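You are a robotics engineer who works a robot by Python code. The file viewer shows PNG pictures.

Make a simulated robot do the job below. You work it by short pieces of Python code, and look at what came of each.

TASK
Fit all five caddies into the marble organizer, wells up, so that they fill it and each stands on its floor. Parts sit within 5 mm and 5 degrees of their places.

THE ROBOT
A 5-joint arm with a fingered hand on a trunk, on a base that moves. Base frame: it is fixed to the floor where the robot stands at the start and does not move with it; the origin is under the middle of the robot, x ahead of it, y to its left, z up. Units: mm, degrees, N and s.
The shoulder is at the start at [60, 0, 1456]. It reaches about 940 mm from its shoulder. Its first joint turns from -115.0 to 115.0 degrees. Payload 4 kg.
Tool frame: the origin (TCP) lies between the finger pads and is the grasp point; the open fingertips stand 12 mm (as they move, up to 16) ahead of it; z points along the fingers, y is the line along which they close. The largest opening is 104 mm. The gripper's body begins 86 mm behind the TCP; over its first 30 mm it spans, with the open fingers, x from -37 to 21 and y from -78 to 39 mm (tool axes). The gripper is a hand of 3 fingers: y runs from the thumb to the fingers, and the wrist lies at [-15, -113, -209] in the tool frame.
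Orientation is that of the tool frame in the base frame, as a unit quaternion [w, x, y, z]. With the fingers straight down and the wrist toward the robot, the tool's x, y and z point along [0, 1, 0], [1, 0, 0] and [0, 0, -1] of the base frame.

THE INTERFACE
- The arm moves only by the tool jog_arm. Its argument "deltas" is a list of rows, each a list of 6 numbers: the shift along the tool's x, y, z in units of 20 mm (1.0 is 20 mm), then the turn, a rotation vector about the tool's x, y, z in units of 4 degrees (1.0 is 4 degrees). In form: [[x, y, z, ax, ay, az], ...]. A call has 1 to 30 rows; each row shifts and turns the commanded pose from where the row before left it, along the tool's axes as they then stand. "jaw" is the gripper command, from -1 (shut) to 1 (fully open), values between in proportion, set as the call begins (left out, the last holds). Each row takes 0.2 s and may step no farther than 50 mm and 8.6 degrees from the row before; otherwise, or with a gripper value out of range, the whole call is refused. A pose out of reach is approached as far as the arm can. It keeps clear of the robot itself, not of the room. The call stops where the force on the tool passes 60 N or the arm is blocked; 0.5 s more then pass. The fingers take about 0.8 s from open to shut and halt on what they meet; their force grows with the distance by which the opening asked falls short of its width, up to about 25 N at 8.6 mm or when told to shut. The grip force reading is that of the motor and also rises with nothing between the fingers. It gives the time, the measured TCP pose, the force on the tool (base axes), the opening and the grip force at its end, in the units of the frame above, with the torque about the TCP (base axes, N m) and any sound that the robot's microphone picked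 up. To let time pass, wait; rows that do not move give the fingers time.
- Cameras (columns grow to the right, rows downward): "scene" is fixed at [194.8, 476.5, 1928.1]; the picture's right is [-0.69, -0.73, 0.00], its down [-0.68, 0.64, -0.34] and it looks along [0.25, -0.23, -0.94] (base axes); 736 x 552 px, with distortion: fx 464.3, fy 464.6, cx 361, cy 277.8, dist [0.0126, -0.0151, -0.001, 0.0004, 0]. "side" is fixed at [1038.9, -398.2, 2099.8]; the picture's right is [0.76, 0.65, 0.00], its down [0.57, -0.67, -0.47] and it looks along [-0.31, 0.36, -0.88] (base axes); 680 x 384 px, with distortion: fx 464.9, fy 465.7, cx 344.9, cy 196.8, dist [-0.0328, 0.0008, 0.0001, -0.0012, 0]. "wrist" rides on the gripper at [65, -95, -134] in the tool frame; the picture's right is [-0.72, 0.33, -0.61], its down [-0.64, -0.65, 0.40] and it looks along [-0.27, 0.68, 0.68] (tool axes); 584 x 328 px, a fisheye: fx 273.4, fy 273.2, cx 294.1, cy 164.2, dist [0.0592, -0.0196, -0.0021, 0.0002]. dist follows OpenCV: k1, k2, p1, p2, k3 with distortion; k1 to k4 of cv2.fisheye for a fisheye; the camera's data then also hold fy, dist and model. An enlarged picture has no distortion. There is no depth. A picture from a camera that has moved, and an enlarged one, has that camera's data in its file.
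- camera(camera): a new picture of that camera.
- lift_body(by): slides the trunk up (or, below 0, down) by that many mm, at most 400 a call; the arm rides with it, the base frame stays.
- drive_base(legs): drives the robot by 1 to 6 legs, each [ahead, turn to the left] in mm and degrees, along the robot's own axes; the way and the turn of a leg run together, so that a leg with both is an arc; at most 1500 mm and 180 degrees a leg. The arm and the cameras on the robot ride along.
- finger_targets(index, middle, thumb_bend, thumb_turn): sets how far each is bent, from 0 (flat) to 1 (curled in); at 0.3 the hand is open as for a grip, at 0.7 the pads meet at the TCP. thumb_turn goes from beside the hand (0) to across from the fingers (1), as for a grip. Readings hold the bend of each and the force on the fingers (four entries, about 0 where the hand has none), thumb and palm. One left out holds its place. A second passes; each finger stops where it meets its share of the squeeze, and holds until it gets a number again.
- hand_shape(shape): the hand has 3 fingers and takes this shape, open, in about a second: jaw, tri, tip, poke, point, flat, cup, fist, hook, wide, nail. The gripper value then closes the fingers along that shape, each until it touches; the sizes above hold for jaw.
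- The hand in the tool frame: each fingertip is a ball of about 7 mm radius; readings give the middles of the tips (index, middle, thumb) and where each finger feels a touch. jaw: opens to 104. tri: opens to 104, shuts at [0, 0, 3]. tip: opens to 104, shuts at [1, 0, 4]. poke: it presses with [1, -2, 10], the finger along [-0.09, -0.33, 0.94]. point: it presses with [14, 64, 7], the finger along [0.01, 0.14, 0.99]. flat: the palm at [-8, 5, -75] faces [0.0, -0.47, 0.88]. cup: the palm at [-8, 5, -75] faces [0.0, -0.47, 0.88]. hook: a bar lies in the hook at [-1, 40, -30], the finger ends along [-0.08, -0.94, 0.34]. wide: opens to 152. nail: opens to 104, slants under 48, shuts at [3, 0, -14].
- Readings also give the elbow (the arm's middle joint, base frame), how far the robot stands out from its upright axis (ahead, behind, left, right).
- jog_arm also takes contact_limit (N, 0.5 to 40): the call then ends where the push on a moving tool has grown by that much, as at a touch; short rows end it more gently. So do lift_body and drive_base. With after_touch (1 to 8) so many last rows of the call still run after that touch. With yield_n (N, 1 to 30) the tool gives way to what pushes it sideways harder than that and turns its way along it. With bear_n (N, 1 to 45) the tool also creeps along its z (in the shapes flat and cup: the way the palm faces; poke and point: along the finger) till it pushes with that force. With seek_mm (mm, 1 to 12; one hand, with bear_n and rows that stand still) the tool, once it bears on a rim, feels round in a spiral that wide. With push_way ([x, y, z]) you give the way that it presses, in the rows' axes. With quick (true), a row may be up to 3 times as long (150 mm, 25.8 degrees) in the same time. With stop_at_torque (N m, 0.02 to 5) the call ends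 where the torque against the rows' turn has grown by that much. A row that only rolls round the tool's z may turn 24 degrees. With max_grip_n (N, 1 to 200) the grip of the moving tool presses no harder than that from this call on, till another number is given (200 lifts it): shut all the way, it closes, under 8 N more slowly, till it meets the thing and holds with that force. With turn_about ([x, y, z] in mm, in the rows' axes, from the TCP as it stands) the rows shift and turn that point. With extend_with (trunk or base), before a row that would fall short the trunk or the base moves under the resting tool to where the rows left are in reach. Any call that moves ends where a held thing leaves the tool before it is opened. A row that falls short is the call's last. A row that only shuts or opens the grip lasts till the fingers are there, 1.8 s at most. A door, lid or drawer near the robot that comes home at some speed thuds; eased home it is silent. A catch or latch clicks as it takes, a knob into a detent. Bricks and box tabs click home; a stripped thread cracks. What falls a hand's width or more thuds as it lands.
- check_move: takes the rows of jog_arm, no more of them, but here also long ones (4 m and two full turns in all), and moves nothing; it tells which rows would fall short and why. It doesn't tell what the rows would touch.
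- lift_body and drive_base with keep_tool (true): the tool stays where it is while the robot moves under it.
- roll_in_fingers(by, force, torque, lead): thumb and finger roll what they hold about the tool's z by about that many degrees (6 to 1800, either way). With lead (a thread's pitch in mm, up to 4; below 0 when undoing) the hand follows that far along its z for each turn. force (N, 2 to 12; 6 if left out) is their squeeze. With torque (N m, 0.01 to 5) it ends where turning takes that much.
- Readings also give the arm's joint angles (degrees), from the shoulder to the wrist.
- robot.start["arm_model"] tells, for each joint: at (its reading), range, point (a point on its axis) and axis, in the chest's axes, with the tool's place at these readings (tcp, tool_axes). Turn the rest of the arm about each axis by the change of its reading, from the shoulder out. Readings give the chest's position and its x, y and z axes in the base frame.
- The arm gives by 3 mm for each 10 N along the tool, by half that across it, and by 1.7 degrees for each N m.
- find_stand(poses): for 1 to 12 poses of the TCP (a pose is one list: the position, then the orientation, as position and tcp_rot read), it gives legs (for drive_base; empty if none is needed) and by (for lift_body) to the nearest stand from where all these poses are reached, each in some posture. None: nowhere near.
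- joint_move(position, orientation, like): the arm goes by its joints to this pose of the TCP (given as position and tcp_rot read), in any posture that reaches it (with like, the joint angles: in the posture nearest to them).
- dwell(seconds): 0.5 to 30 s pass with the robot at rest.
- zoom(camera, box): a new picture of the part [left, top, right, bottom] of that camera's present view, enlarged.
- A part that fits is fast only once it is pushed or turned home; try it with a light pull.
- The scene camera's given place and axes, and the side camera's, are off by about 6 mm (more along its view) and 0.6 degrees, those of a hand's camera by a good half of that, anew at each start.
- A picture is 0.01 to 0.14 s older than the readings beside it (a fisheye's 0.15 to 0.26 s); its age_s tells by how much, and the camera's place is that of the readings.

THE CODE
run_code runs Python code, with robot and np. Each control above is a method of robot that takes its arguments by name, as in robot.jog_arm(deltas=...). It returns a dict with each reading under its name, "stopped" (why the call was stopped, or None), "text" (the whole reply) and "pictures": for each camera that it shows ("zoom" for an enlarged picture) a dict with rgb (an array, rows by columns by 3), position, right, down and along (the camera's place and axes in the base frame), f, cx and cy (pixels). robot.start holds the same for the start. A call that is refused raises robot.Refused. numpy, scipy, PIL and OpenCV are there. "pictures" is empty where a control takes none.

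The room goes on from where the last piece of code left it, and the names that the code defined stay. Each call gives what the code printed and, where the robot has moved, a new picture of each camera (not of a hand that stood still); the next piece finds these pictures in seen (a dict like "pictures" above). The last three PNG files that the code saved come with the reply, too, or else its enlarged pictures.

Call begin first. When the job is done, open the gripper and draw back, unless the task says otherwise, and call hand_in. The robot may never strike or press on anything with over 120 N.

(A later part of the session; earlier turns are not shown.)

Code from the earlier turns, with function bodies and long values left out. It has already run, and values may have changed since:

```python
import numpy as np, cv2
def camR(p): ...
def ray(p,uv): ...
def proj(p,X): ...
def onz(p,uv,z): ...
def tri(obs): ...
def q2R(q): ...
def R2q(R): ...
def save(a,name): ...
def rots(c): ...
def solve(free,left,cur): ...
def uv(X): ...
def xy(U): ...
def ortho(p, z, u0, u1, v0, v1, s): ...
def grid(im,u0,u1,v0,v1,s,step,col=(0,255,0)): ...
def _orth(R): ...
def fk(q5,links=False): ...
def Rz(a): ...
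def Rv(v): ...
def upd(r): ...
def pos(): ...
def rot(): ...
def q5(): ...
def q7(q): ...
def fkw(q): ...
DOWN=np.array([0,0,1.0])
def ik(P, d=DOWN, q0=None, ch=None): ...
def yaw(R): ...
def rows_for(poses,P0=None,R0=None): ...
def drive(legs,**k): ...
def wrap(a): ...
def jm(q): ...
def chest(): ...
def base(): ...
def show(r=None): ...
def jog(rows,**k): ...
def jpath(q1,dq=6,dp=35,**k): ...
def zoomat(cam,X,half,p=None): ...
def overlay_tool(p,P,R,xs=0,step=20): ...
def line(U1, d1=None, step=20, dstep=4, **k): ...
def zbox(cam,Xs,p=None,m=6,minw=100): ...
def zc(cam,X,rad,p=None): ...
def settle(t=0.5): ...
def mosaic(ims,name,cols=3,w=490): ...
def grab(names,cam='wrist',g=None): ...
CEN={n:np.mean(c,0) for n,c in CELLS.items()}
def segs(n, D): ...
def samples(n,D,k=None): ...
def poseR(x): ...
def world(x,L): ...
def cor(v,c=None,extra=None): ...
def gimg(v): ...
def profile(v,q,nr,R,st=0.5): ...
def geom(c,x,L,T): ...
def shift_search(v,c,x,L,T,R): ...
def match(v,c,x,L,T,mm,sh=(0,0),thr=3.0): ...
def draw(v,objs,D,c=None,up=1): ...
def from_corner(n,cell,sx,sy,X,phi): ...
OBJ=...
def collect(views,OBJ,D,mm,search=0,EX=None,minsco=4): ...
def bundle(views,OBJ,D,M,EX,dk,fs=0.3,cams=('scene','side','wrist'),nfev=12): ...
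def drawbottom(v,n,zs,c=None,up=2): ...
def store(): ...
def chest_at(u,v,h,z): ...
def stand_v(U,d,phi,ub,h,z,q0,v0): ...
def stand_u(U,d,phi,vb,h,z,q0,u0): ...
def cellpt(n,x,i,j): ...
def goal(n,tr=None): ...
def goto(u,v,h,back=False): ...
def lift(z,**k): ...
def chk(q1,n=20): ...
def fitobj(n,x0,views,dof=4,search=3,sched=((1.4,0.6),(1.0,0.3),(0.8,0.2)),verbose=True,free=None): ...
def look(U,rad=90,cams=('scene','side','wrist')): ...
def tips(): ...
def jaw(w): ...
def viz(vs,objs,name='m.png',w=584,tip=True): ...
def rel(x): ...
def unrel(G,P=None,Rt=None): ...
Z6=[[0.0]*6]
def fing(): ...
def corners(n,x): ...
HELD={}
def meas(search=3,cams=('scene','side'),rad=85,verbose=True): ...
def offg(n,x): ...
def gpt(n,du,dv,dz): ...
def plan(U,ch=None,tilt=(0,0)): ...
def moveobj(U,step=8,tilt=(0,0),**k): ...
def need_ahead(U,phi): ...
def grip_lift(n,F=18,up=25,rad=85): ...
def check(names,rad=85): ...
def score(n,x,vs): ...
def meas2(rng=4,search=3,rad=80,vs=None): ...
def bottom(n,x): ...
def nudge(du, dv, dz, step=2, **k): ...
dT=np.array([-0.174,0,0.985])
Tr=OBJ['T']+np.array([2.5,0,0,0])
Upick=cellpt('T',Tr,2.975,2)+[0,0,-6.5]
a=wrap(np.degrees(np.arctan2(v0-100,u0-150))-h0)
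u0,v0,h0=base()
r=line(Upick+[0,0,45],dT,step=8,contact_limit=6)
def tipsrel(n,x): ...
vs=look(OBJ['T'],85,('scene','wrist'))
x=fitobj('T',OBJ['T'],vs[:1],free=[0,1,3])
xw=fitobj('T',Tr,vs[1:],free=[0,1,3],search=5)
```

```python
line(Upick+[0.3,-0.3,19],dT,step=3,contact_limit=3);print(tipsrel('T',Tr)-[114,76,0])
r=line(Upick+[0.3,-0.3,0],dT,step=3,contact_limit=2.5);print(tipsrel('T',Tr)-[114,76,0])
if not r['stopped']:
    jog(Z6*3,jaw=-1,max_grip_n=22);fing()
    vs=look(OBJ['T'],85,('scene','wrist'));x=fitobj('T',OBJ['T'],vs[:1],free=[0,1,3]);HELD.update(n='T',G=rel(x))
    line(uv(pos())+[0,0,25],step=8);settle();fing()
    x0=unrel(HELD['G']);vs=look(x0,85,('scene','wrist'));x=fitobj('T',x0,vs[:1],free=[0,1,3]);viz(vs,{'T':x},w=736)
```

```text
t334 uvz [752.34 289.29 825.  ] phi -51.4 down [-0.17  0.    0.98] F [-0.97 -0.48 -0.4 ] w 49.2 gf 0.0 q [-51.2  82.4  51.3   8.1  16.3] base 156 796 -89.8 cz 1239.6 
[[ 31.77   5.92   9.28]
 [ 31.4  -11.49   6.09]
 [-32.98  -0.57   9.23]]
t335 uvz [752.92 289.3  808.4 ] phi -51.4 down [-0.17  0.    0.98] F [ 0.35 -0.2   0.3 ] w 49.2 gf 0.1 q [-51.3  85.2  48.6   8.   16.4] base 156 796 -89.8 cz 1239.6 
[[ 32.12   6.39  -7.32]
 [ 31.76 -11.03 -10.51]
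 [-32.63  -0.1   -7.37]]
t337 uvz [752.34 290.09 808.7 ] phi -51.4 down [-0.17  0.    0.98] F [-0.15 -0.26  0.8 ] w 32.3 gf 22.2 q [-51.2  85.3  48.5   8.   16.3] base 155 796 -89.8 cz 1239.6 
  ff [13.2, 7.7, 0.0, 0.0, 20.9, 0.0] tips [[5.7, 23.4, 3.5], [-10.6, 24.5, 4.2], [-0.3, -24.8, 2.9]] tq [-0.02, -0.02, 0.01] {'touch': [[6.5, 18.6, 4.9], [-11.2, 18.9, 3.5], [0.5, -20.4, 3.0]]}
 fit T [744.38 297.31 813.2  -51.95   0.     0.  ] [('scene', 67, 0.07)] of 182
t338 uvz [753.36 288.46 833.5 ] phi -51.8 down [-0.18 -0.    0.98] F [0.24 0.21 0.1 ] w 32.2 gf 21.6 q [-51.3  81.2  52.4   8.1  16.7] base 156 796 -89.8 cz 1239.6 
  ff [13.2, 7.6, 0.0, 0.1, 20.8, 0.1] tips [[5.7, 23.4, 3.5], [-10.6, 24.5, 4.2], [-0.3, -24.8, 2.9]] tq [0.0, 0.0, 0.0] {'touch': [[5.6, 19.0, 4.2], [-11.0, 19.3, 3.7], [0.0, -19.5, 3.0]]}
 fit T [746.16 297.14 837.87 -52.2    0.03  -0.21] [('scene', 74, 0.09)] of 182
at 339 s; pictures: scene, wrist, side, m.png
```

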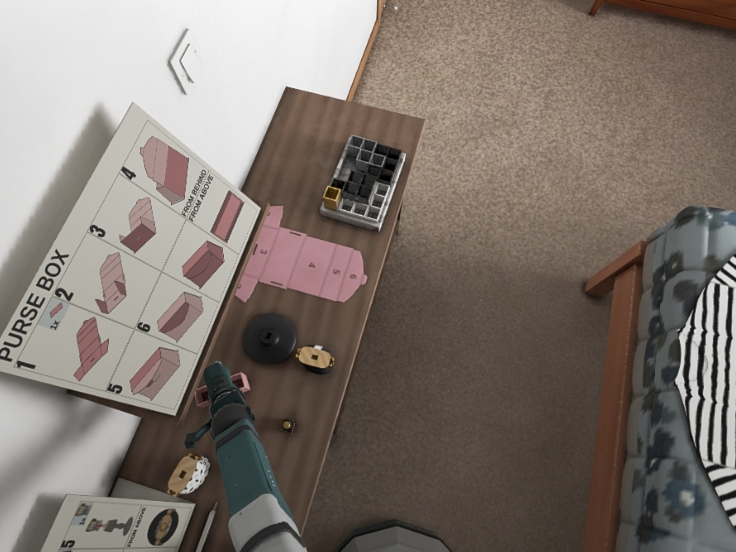

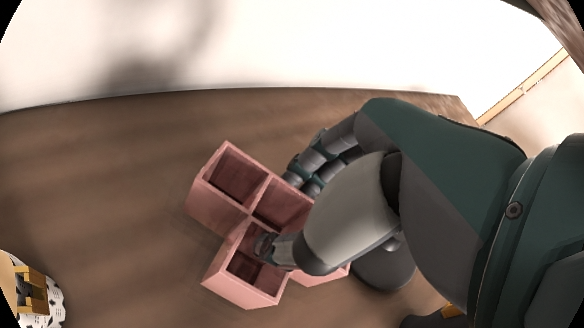

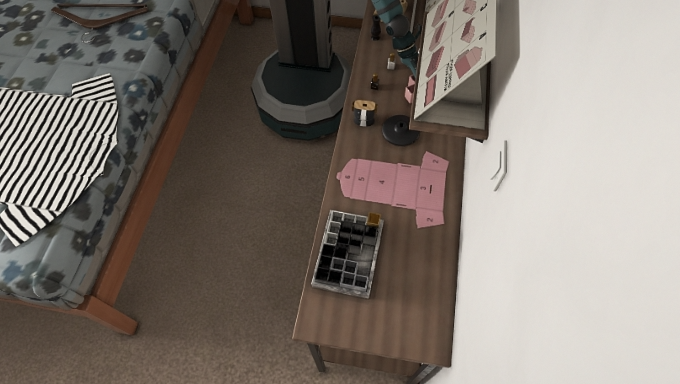

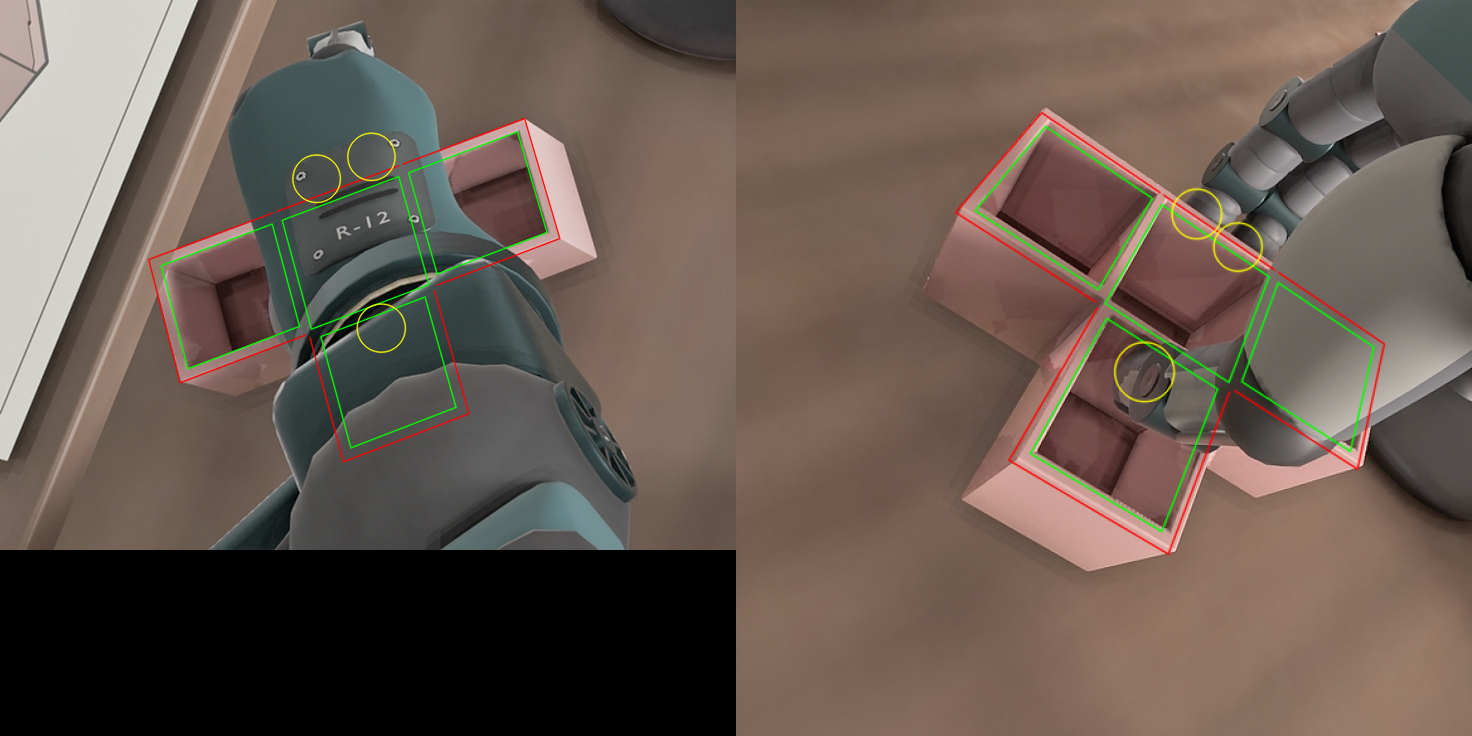

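```python
line([725,312,885],step=10);line([665,360,900],step=12);line([620,392,940],step=12);line([580,420,995],step=15);fing()
u0,v0,h0=base()
for hh in (-90,-80):
    print(hh,stand_v(cellpt('T',goal('T'),3,2)+[0,0,-5],dT,-1.8,140,hh,1239,[-100,60,110,-30,16],-400))
a=wrap(np.degrees(np.arctan2(-400-v0,140-u0))-h0);print(a)
if abs(a)>0.4: drive([[0,a]])
drive([[v0+380,0]]);fing()
```

```text
t340 uvz [725.94 313.77 884.5 ] phi -51.7 down [-0.18  0.    0.98] F [-0.05 -0.09 -0.8 ] w 32.2 gf 22.3 q [-51.4  67.7  72.    2.   16.9] base 156 796 -89.8 cz 1239.6 
t342 uvz [664.57 360.86 901.  ] phi -52.3 down [-0.18  0.    0.98] F [-0.12  0.19 -2.  ] w 31.6 gf 21.8 q [-51.2  56.6  94.1  -8.8  17.3] base 156 796 -89.8 cz 1239.6 
t344 uvz [620.68 391.86 939.2 ] phi -52.4 down [-0.18  0.    0.98] F [-0.53  0.88 -1.8 ] w 31.6 gf 22.4 q [-51.   46.  108.7 -12.8  17.1] base 156 796 -89.8 cz 1239.6 
t345 uvz [584.49 418.76 989.3 ] phi -52.8 down [-0.18  0.    0.98] F [-0.35  0.2  -1.2 ] w 31.6 gf 22.1 q [-50.8  34.9 119.8 -13.   17.3] base 155 796 -89.8 cz 1239.6 
  ff [12.7, 8.1, 0.1, 0.0, 20.9, 0.1] tips [[5.7, 23.4, 3.5], [-11.3, 22.6, 3.9], [0.0, -24.9, 2.3]] tq [-0.01, 0.02, 0.01] {'touch': [[6.6, 19.3, 3.9], [-10.9, 19.3, 4.1], [0.2, -20.8, 3.0]]}
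-90 (np.float64(-443.79373063652895), array([-101.2 ,   61.56,  109.16,  -28.86,   16.35]), -1.7999999993546396, 3.015352314393749e-13)
-80 (np.float64(-442.64301902306306), array([-91.2 ,  61.11, 111.2 , -30.46,  16.35]), -1.7999999994039229, 5.3978720477873475e-12)
-0.9422750659811641
t346 uvz [578.2  411.88 988.1 ] phi -53.6 down [-0.18  0.    0.98] F [-0.15 -0.26 -0.6 ] w 31.6 gf 21.8 q [-50.8  35.  119.6 -12.8  17.3] base 155 796 -90.7 cz 1239.6 
t352 uvz [ 566.44 -773.1   989.2 ] phi -53.6 down [-0.18  0.    0.98] F [-0.03 -0.45 -1.8 ] w 31.5 gf 22.3 q [-50.8  35.  119.6 -12.8  17.3] base 139 -390 -90.7 cz 1240.7 
  ff [12.8, 7.3, 0.0, 0.0, 20.1, 0.1] tips [[5.7, 23.4, 3.5], [-11.3, 22.6, 3.9], [0.0, -24.9, 2.3]] tq [-0.01, 0.03, 0.02] {'touch': [[6.1, 19.4, 4.0], [-11.3, 19.1, 4.1], [0.2, -21.0, 3.4]]}
at 352 s; pictures: scene, wrist, side
```

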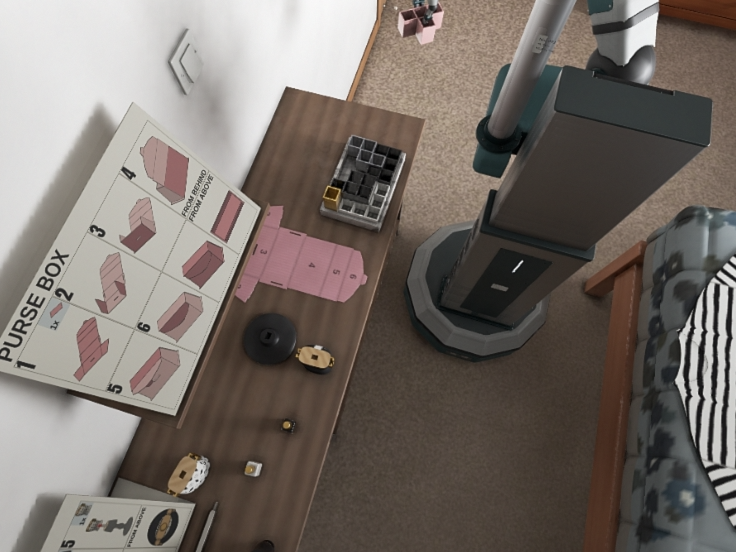

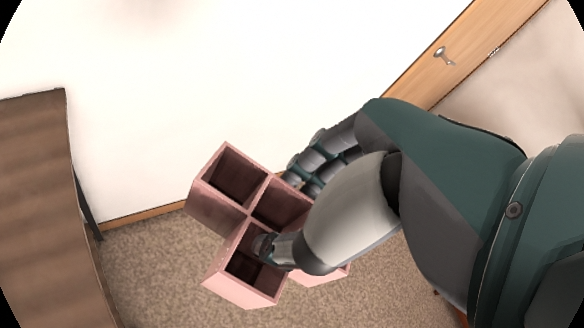

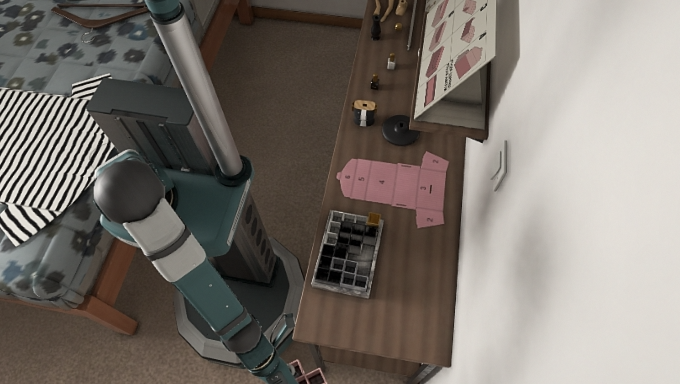

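```python
drive([[0,10]])
s=need_ahead(gpt('T',0,0,0),-1.8);print(s)
drive([[s,0]])
line([690,-600,960],step=20)
moveobj(gpt('T',4,-1,100),step=20);settle();x=meas2(rng=5,search=7);bottom('T',x)
print(need_ahead(gpt('T',0,0,0),-1.8))
viz(HELD['vs'],{'T':HELD['x']},w=736)
```

```text
t354 uvz [ 625.08 -693.33  987.7 ] phi -43.6 down [-0.18  0.    0.98] F [ 0.52 -0.3  -0.9 ] w 31.5 gf 22.5 q [-50.8  35.  119.6 -12.8  17.3] base 139 -390 -80.6 cz 1240.7 
55.44830054739807
t355 uvz [ 634.56 -747.3   987.6 ] phi -43.5 down [-0.18  0.    0.98] F [ 0.11  0.4  -1.2 ] w 31.5 gf 21.9 q [-50.8  35.  119.6 -12.8  17.3] base 150 -444 -80.5 cz 1239.0 
t357 uvz [ 692.34 -599.03  960.2 ] phi -26.5 down [-0.18 -0.    0.98] F [-0.1  -0.98 -1.5 ] w 31.5 gf 22.4 q [-67.6  39.8 117.5 -15.7  17.2] base 150 -445 -80.5 cz 1239.0 
t360 uvz [ 659.74 -374.9   921.7 ] phi -1.4 down [-0.18  0.    0.98] F [-0.71 -0.63 -0.7 ] w 31.5 gf 22.2 q [-92.1  44.1 120.2 -22.3  16.6] base 150 -444 -80.5 cz 1239.0 
   off goal [  1.09   2.05 101.42  -0.3    0.09  -0.14] score [133.27  72.35] next [(206, 0.0), (190, 0.4), (173, -1.3)]
   bottom cells [((3, 3), [1.4, 2.1, 101.5]), ((3, 2), [1.2, 2.1, 101.4]), ((3, 1), [1.0, 2.1, 101.4]), ((2, 2), [1.2, 2.3, 101.4])]
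3.1645506232456553
at 360 s; pictures: scene, wrist, side, m.png
```

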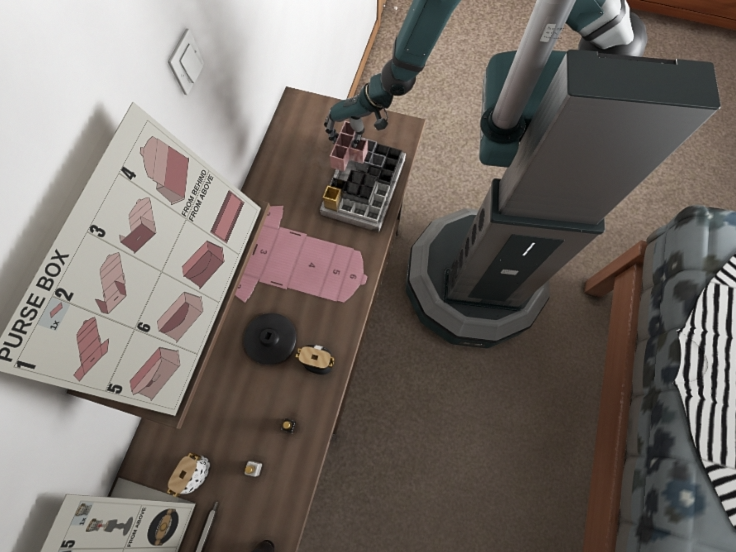

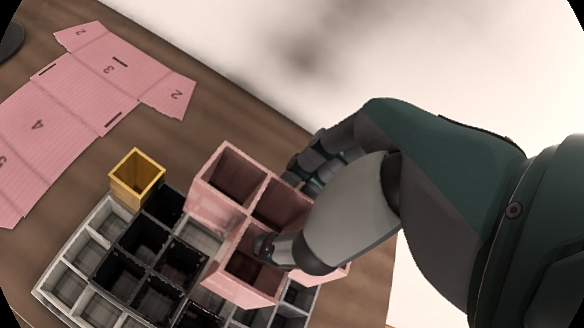

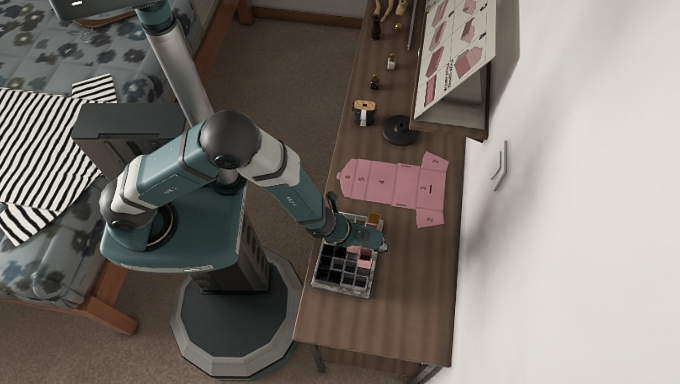

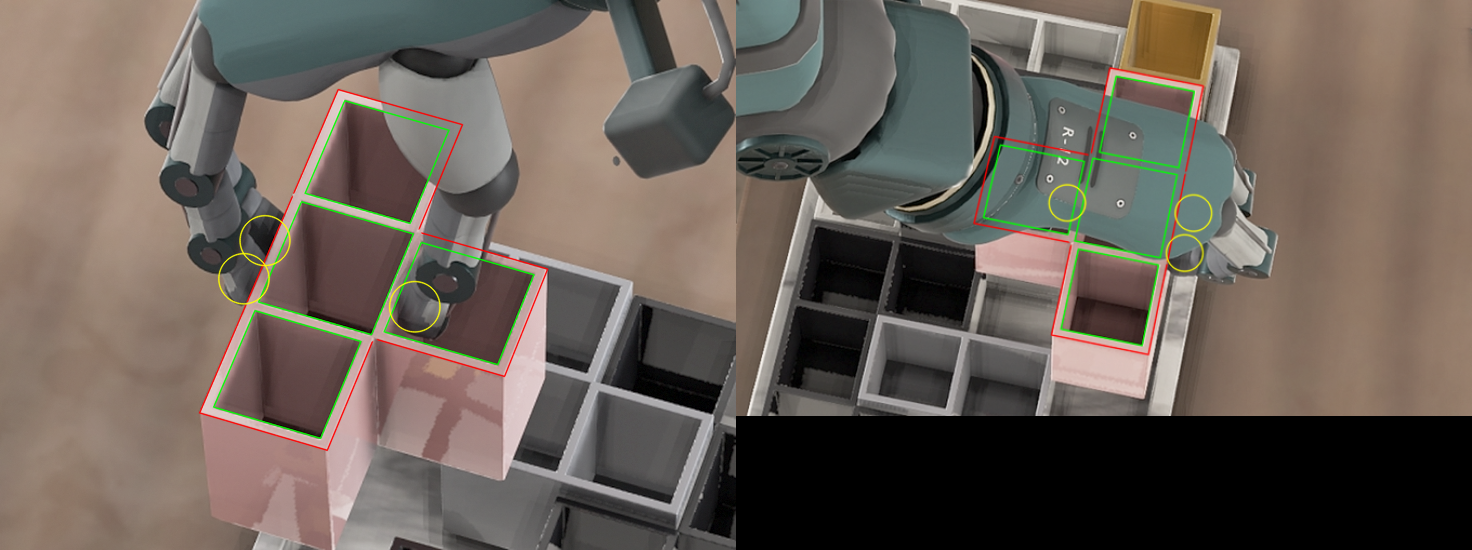

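```python
drive([[4,0]]);x=meas2(rng=2)
moveobj(gpt('T',2.5,-0.8,62),step=5,contact_limit=3);x=meas2(rng=2);bottom('T',x)
o=offg('T',x);r=nudge(float(np.clip(2.5-o[0],-2,2)),float(np.clip(-0.6-o[1],-2.5,2.5)),-2);x=meas2(rng=1);bottom('T',x)
viz(HELD['vs'],{'T':HELD['x']},w=736)
```

```text
t361 uvz [ 661.25 -381.89  922.6 ] phi -1.6 down [-0.18  0.01  0.98] F [ 0.17 -0.1  -1.4 ] w 31.5 gf 21.8 q [-92.1  44.1 120.2 -22.3  16.7] base 151 -451 -80.5 cz 1239.9 
   off goal [  2.09  -2.85 101.51  -0.3    0.07  -0.17] score [135.11  68.83] next [(204, -0.0), (178, -1.2), (174, 0.6)]
t364 uvz [ 659.42 -379.45  882.6 ] phi -1.6 down [-0.18  0.    0.98] F [-0.96 -0.26 -1.2 ] w 30.5 gf 22.3 q [-92.3  50.7 117.5 -26.1  16.8] base 151 -450 -80.5 cz 1239.8 
   off goal [ 2.8  -0.71 62.19  0.19  1.52  0.1 ] score [126.55  70.74] next [(197, 0.0), (177, -1.3), (177, -1.3)]
   bottom cells [((3, 3), [2.5, 0.6, 63.2]), ((3, 2), [2.7, 0.6, 62.2]), ((3, 1), [2.8, 0.7, 61.2]), ((2, 2), [2.7, 0.5, 62.3])]
t364 uvz [ 661.52 -378.81  879.8 ] phi -1.6 down [-0.18  0.    0.98] F [ 1.19  0.47 -1.3 ] w 30.5 gf 22.0 q [-92.3  51.  117.3 -26.2  16.8] base 152 -450 -80.5 cz 1239.8 
   off goal [ 2.65 -1.03 60.65  0.09  1.46  0.24] score [128.76  72.88] next [(168, -1.1), (167, -1.4)]
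   bottom cells [((3, 3), [2.4, 0.2, 61.6]), ((3, 2), [2.4, 0.2, 60.6]), ((3, 1), [2.5, 0.3, 59.7]), ((2, 2), [2.4, 0.2, 60.8])]
at 364 s; pictures: scene, wrist, side, m.png
```

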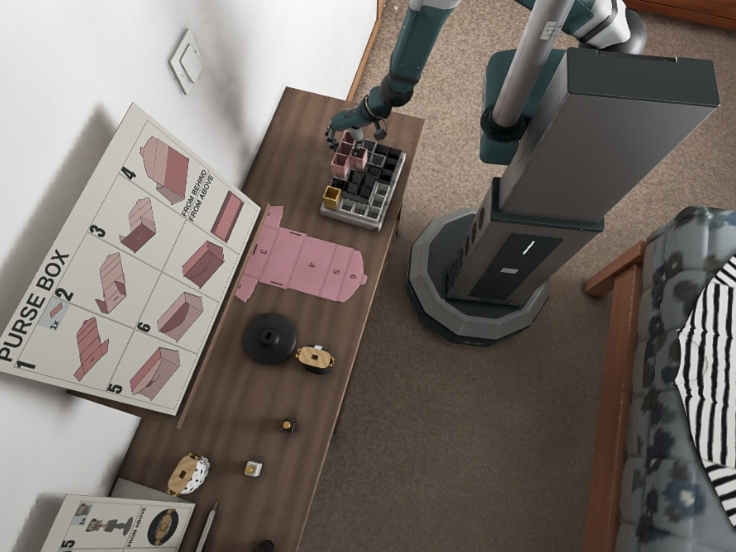

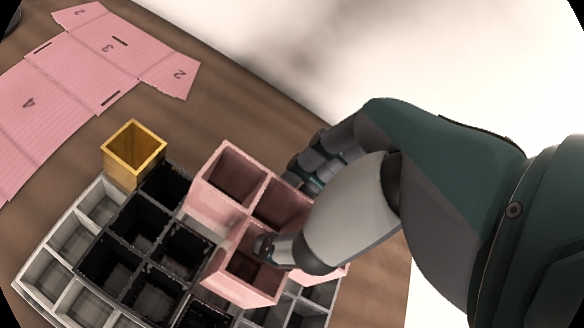

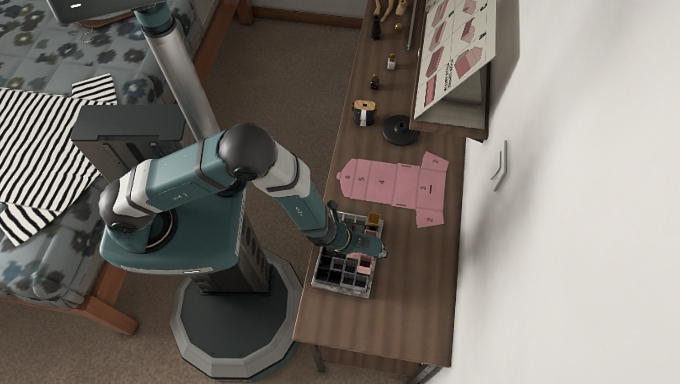

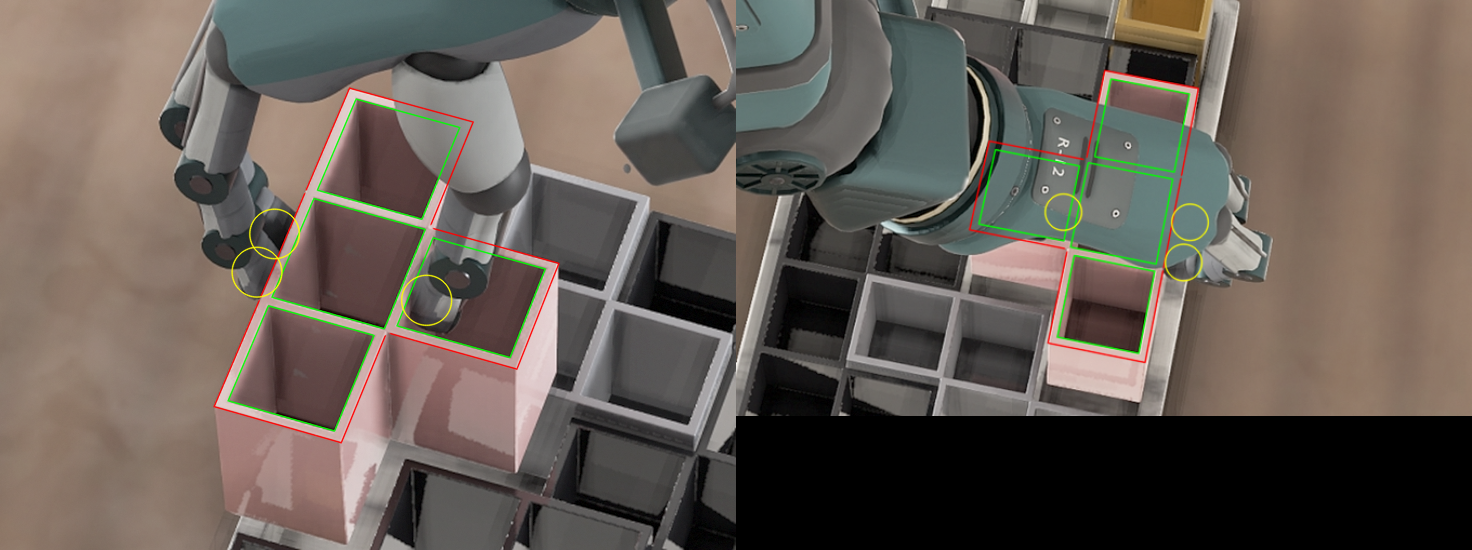

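```python
fing();nudge(0,0,8,step=4);settle(1.0);x=meas2(rng=2);fing()
s=need_ahead(gpt('T',0,0,0),-1.8);print(s)
if abs(s)>3: drive([[s,0]]);x=meas2(rng=2)
moveobj(gpt('T',2.5,-0.6,64),step=5);x=meas2(rng=2);bottom('T',x)
viz(HELD['vs'],{'T':HELD['x']},w=736)
```

```text
ff [12.7, 6.7, 0.0, 0.1, 19.3, 0.1] tips [[5.7, 23.4, 3.5], [-10.1, 23.8, 3.7], [0.0, -24.9, 2.3]] tq [0.0, 0.02, -0.01] {'touch': [[5.3, 19.1, 3.8], [-9.6, 18.5, 4.1], [-0.2, -19.7, 2.7]]}
t365 uvz [ 660.46 -377.85  888.7 ] phi -1.6 down [-0.18  0.    0.98] F [-0.21 -0.57 -1.2 ] w 30.5 gf 21.7 q [-92.3  49.7 118.  -25.6  16.8] base 151 -450 -80.5 cz 1239.8 
   off goal [ 2.35 -1.28 68.31  0.08  1.54  0.29] score [129.48  68.32] next [(198, 0.0), (186, 0.3), (168, 2.9)]
  ff [12.8, 7.0, 0.0, 0.0, 19.7, 0.0] tips [[5.7, 23.4, 3.5], [-10.1, 23.8, 3.7], [0.0, -24.9, 2.3]] tq [-0.03, -0.01, -0.02] {'touch': [[6.5, 19.6, 4.3], [-9.5, 18.7, 4.3], [0.0, -20.2, 2.6]]}
-24.5911861023848
t367 uvz [ 657.11 -354.44  888.2 ] phi -1.6 down [-0.18  0.    0.98] F [ 0.3   0.52 -0.8 ] w 30.5 gf 21.9 q [-92.3  49.6 118.  -25.5  16.8] base 145 -425 -80.5 cz 1240.7 
   off goal [-2.62 23.09 68.74 -0.15  1.36  0.31] score [129.73  76.53] next [(206, -0.0), (165, -2.8), (164, -1.3)]
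t368 uvz [ 660.68 -378.67  884.4 ] phi -2.2 down [-0.15 -0.    0.99] F [-0.3   0.29 -0.5 ] w 30.5 gf 22.0 q [-89.7  50.3 117.9 -26.2  14.3] base 147 -426 -80.5 cz 1239.3 
   off goal [ 1.94 -1.29 63.   -0.67  0.09 -0.07] score [123.43  73.74] next [(197, 0.0), (160, 0.7), (159, 2.9)]
   bottom cells [((3, 3), [2.5, -1.3, 63.1]), ((3, 2), [2.0, -1.3, 63.0]), ((3, 1), [1.6, -1.3, 62.9]), ((2, 2), [2.0, -0.9, 63.0])]
at 368 s; pictures: scene, wrist, side, m.png
```

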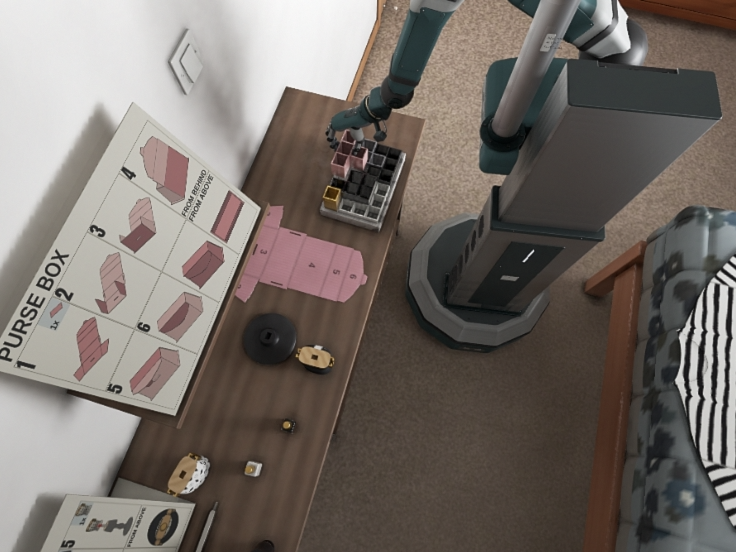

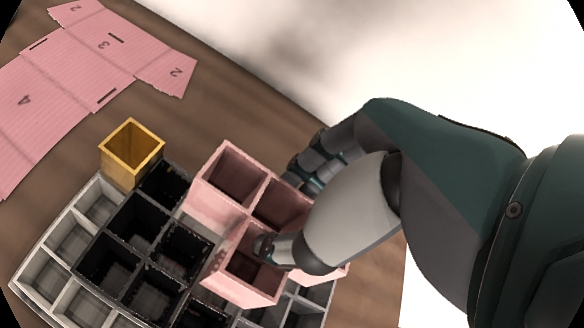

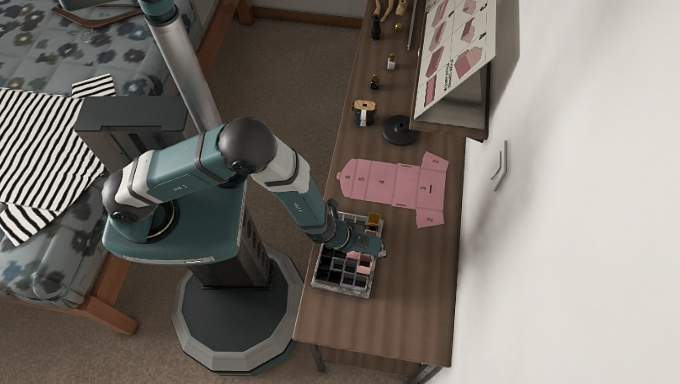

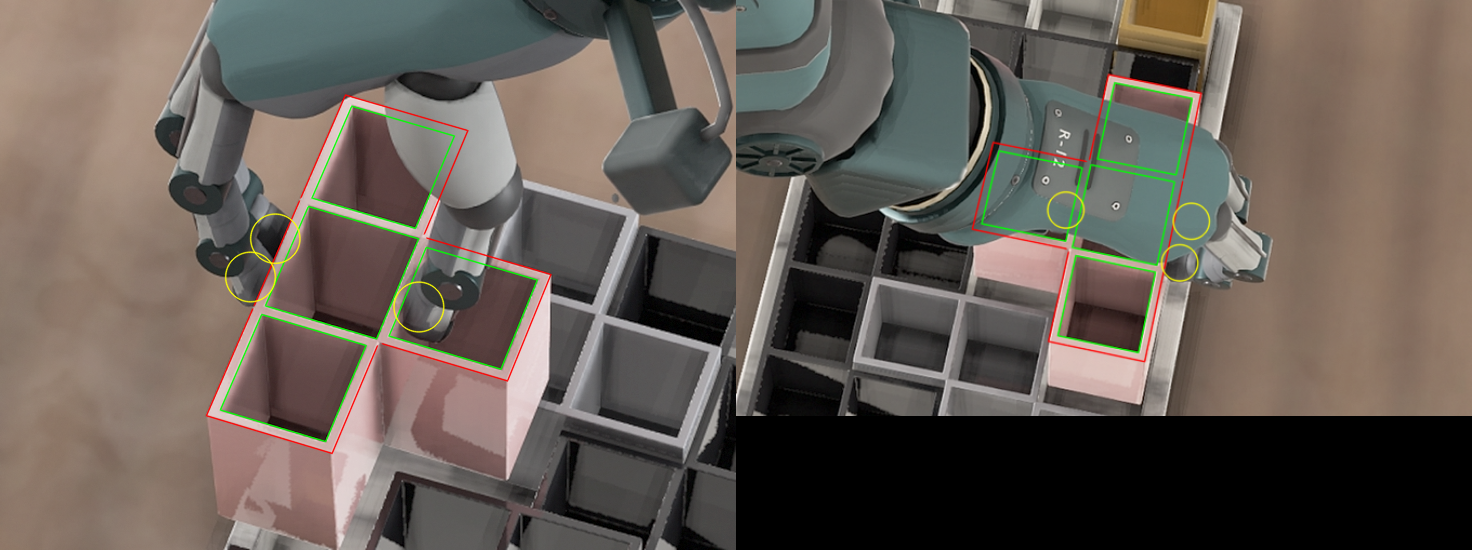

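```python
r=nudge(0,0.4,-15,step=2,contact_limit=2.5);x=meas2(rng=2);bottom('T',x)
o=offg('T',x)
if not r['stopped'] and abs(o[4])<1:
    nudge(float(np.clip(1.5-o[0],-1,1)),float(np.clip(-0.3-o[1],-1.5,1.5)),-1.5);x=meas2(rng=1);bottom('T',x)
    r=nudge(0,0,-12,step=1.5,contact_limit=2.5);x=meas2(rng=2);bottom('T',x)
viz(HELD['vs'],{'T':HELD['x']},w=736)
```

```text
t370 uvz [ 662.06 -378.08  869.1 ] phi -2.1 down [-0.15 -0.    0.99] F [-0.9  -0.75 -0.7 ] w 30.5 gf 22.3 q [-89.8  52.9 116.5 -27.3  14.3] base 147 -426 -80.5 cz 1239.3 
   off goal [ 3.29 -0.17 48.61 -0.67  0.01  0.03] score [122.05  76.58] next [(198, -0.0), (198, -0.0), (161, -1.4)]
   bottom cells [((3, 3), [3.7, -0.3, 48.6]), ((3, 2), [3.3, -0.3, 48.6]), ((3, 1), [2.8, -0.3, 48.6]), ((2, 2), [3.3, 0.2, 48.6])]
t371 uvz [ 660.79 -378.28  867.6 ] phi -2.1 down [-0.15 -0.    0.99] F [-0.42  0.47 -1.4 ] w 30.5 gf 21.8 q [-89.8  53.  116.6 -27.6  14.3] base 147 -426 -80.5 cz 1239.3 
   off goal [ 2.55 -0.34 47.58 -0.68  0.02 -0.02] score [121.69  74.64] next [(195, -0.0), (156, -1.3)]
   bottom cells [((3, 3), [3.0, -0.4, 47.6]), ((3, 2), [2.6, -0.4, 47.6]), ((3, 1), [2.1, -0.4, 47.6]), ((2, 2), [2.6, 0.0, 47.6])]
t373 uvz [ 660.14 -378.01  855.3 ] phi -2.0 down [-0.15 -0.    0.99] F [-0.15 -0.26 -1.4 ] w 30.8 gf 22.1 q [-89.7  55.  115.6 -28.6  14.3] base 147 -426 -80.5 cz 1239.3 
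   off goal [ 2.23 -0.15 35.63 -2.21 -0.59 -0.03] score [119.86  70.67] next [(189, 0.0), (180, 0.3), (159, -1.4)]
   bottom cells [((3, 3), [3.7, -1.1, 35.3]), ((3, 2), [2.3, -1.0, 35.6]), ((3, 1), [0.8, -1.0, 36.0]), ((2, 2), [2.3, 0.4, 35.6])]
at 373 s; pictures: scene, wrist, side, m.png
```

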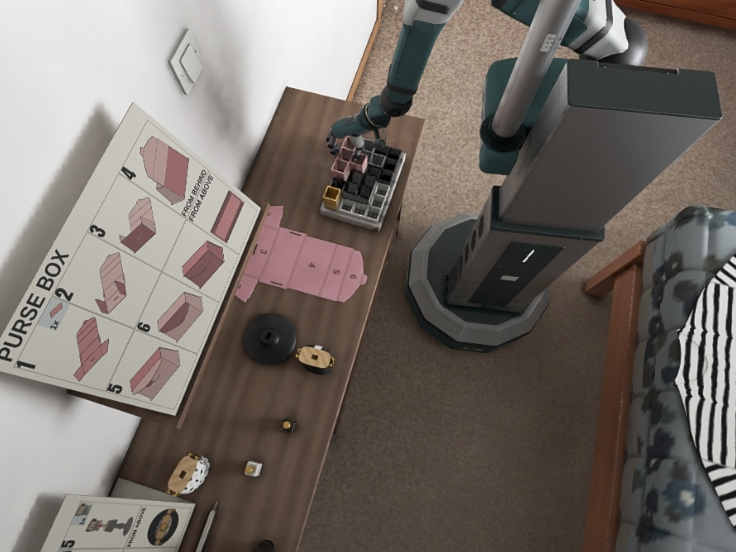

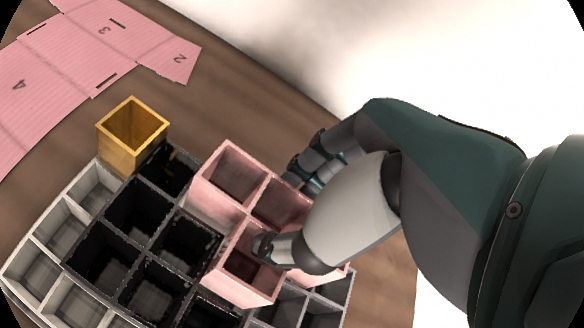

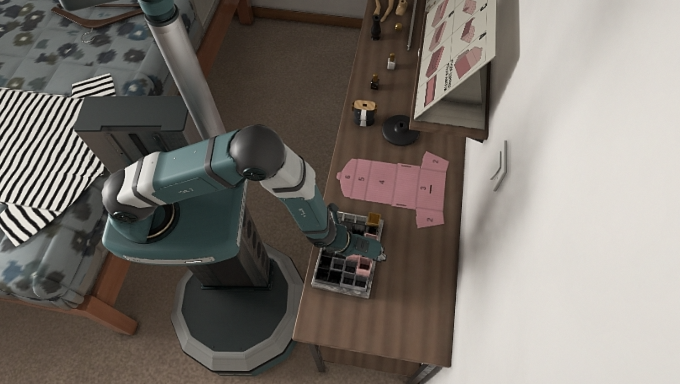

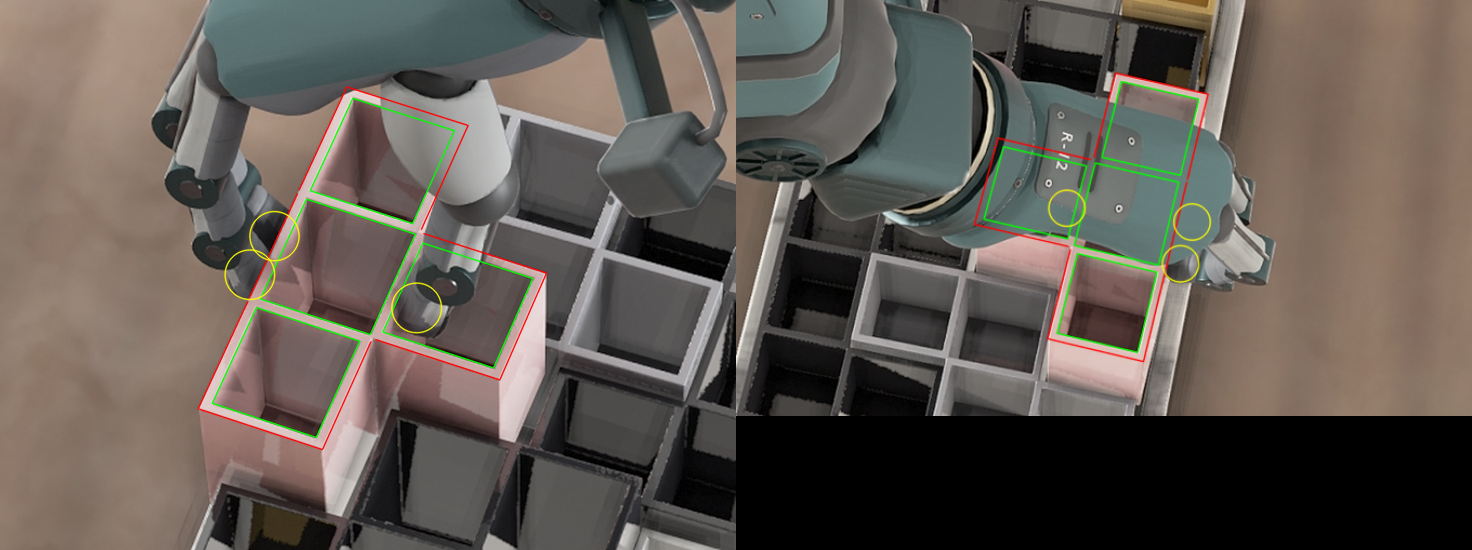

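```python
r=nudge(-2.8,-0.2,-15,step=2,contact_limit=3);x=meas2(rng=2);bottom('T',x);fing()
viz(HELD['vs'],{'T':HELD['x']},w=736)
```

```text
t375 uvz [ 657.97 -377.57  840.3 ] phi -1.9 down [-0.15 -0.    0.99] F [-0.04  0.14 -1.5 ] w 30.7 gf 21.9 q [-89.9  57.4 114.8 -30.1  14.4] base 147 -426 -80.5 cz 1239.3 
   off goal [-1.7  -0.51 20.51 -0.72 -0.28 -0.13] score [119.93  75.04] next [(195, 0.0), (195, 0.0), (160, -1.0)]
   bottom cells [((3, 3), [-1.1, -0.9, 20.4]), ((3, 2), [-1.6, -0.9, 20.5]), ((3, 1), [-2.1, -0.9, 20.7]), ((2, 2), [-1.6, -0.4, 20.4])]
  ff [12.8, 8.1, 0.0, 0.0, 20.8, 0.1] tips [[5.7, 23.4, 3.5], [-11.1, 22.1, 4.3], [-0.5, -24.3, 2.9]] tq [0.0, -0.02, -0.02] {'touch': [[6.1, 18.2, 3.8], [-11.3, 19.6, 4.0], [0.8, -19.5, 3.4]]}
at 375 s; pictures: scene, wrist, side, m.png
```

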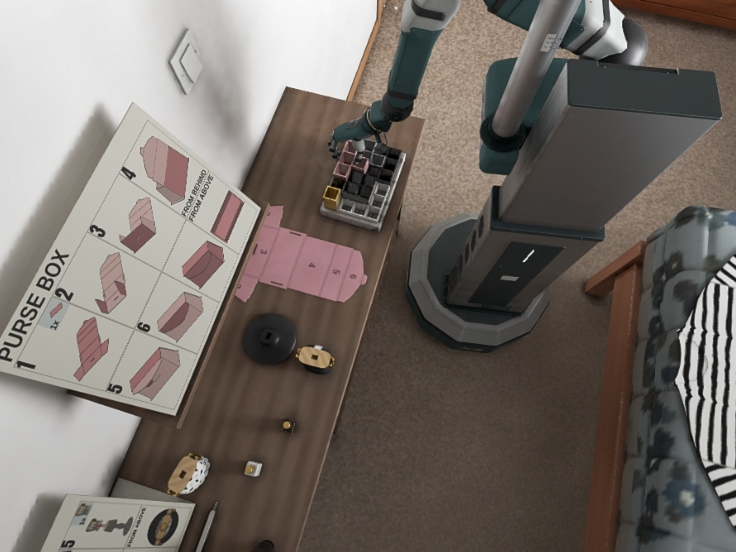

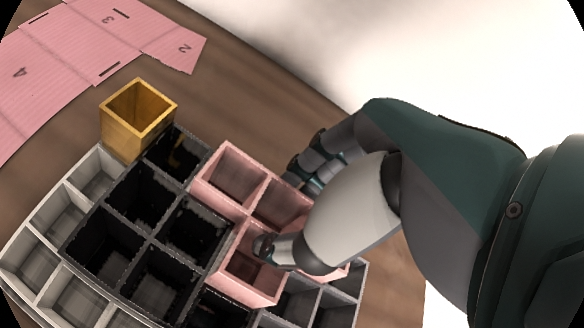

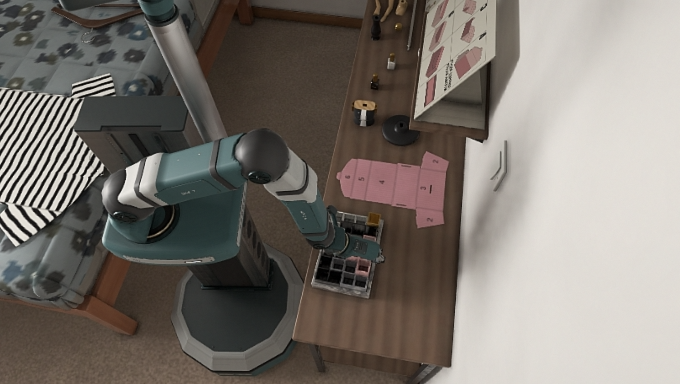

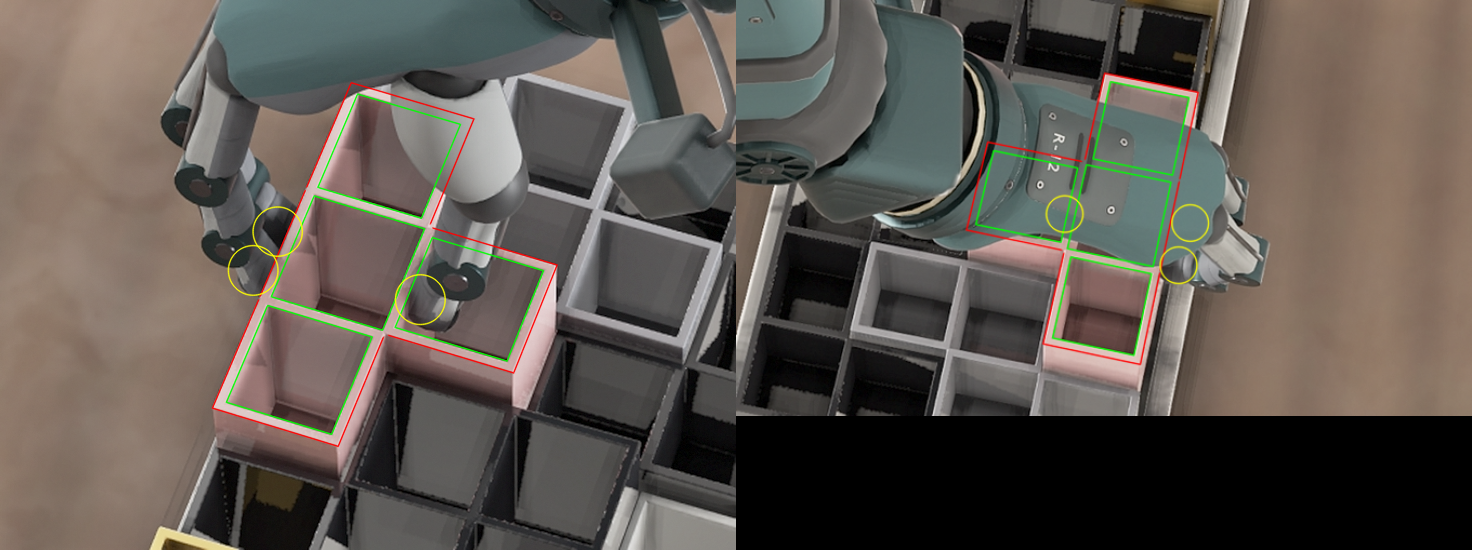

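```python
r=nudge(0.6,0.3,-11,step=1.5,contact_limit=3);x=meas2(rng=2);bottom('T',x)
if not r['stopped']:
    r=nudge(0.3,0,-offg('T',x)[2]-1.5,step=1.2,contact_limit=3);x=meas2(rng=2);bottom('T',x)
fing();print(tipsrel('T',x)-[114,76,0])
viz(HELD['vs'],{'T':HELD['x']},w=736)
```

```text
t377 uvz [ 657.84 -377.38  829.2 ] phi -2.1 down [-0.15 -0.    0.99] F [-0.77 -0.13 -0.9 ] w 30.7 gf 21.5 q [-89.8  59.2 113.8 -30.9  14.4] base 147 -426 -80.5 cz 1239.3 
   off goal [-1.13 -0.78 10.   -0.71 -0.45 -0.3 ] score [116.27  75.48] next [(192, -0.0), (157, -1.4), (153, -1.9)]
   bottom cells [((3, 3), [-0.4, -1.3, 9.8]), ((3, 2), [-0.9, -1.3, 10.1]), ((3, 1), [-1.3, -1.3, 10.3]), ((2, 2), [-0.9, -0.8, 9.8])]
t379 uvz [ 658.  -377.7  819.7] phi -2.1 down [-0.15 -0.    0.99] F [-0.25 -0.43  0.2 ] w 30.7 gf 21.6 q [-89.8  60.8 112.7 -31.5  14.3] base 147 -426 -80.5 cz 1239.3 STOP stopped in row 10: the force on the tool changed by as much as was asked; the commanded pose now lies on the row's line, as far along as the tool got
   off goal [-0.93 -1.28 -0.08 -0.78 -0.13  0.4 ] score [104.66  71.19] next [(176, -0.0), (146, 1.4), (143, 2.8)]
   bottom cells [((3, 3), [-0.8, -1.5, -0.2]), ((3, 2), [-1.3, -1.5, -0.1]), ((3, 1), [-1.8, -1.5, -0.0]), ((2, 2), [-1.3, -1.0, 0.1])]
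  ff [12.9, 7.8, 0.0, 0.0, 21.1, 0.0] tips [[5.7, 23.4, 3.5], [-11.1, 22.1, 4.3], [-0.5, -24.3, 2.9]] tq [-0.02, 0.03, 0.0] {'touch': [[5.7, 19.1, 3.5], [-10.9, 19.2, 3.8], [0.0, -20.1, 3.1]]}
[[ 24.94   6.6   -8.03]
 [ 23.81  -9.89 -11.43]
 [-22.7   -0.01  -8.79]]
at 379 s; pictures: scene, wrist, side, m.png
```

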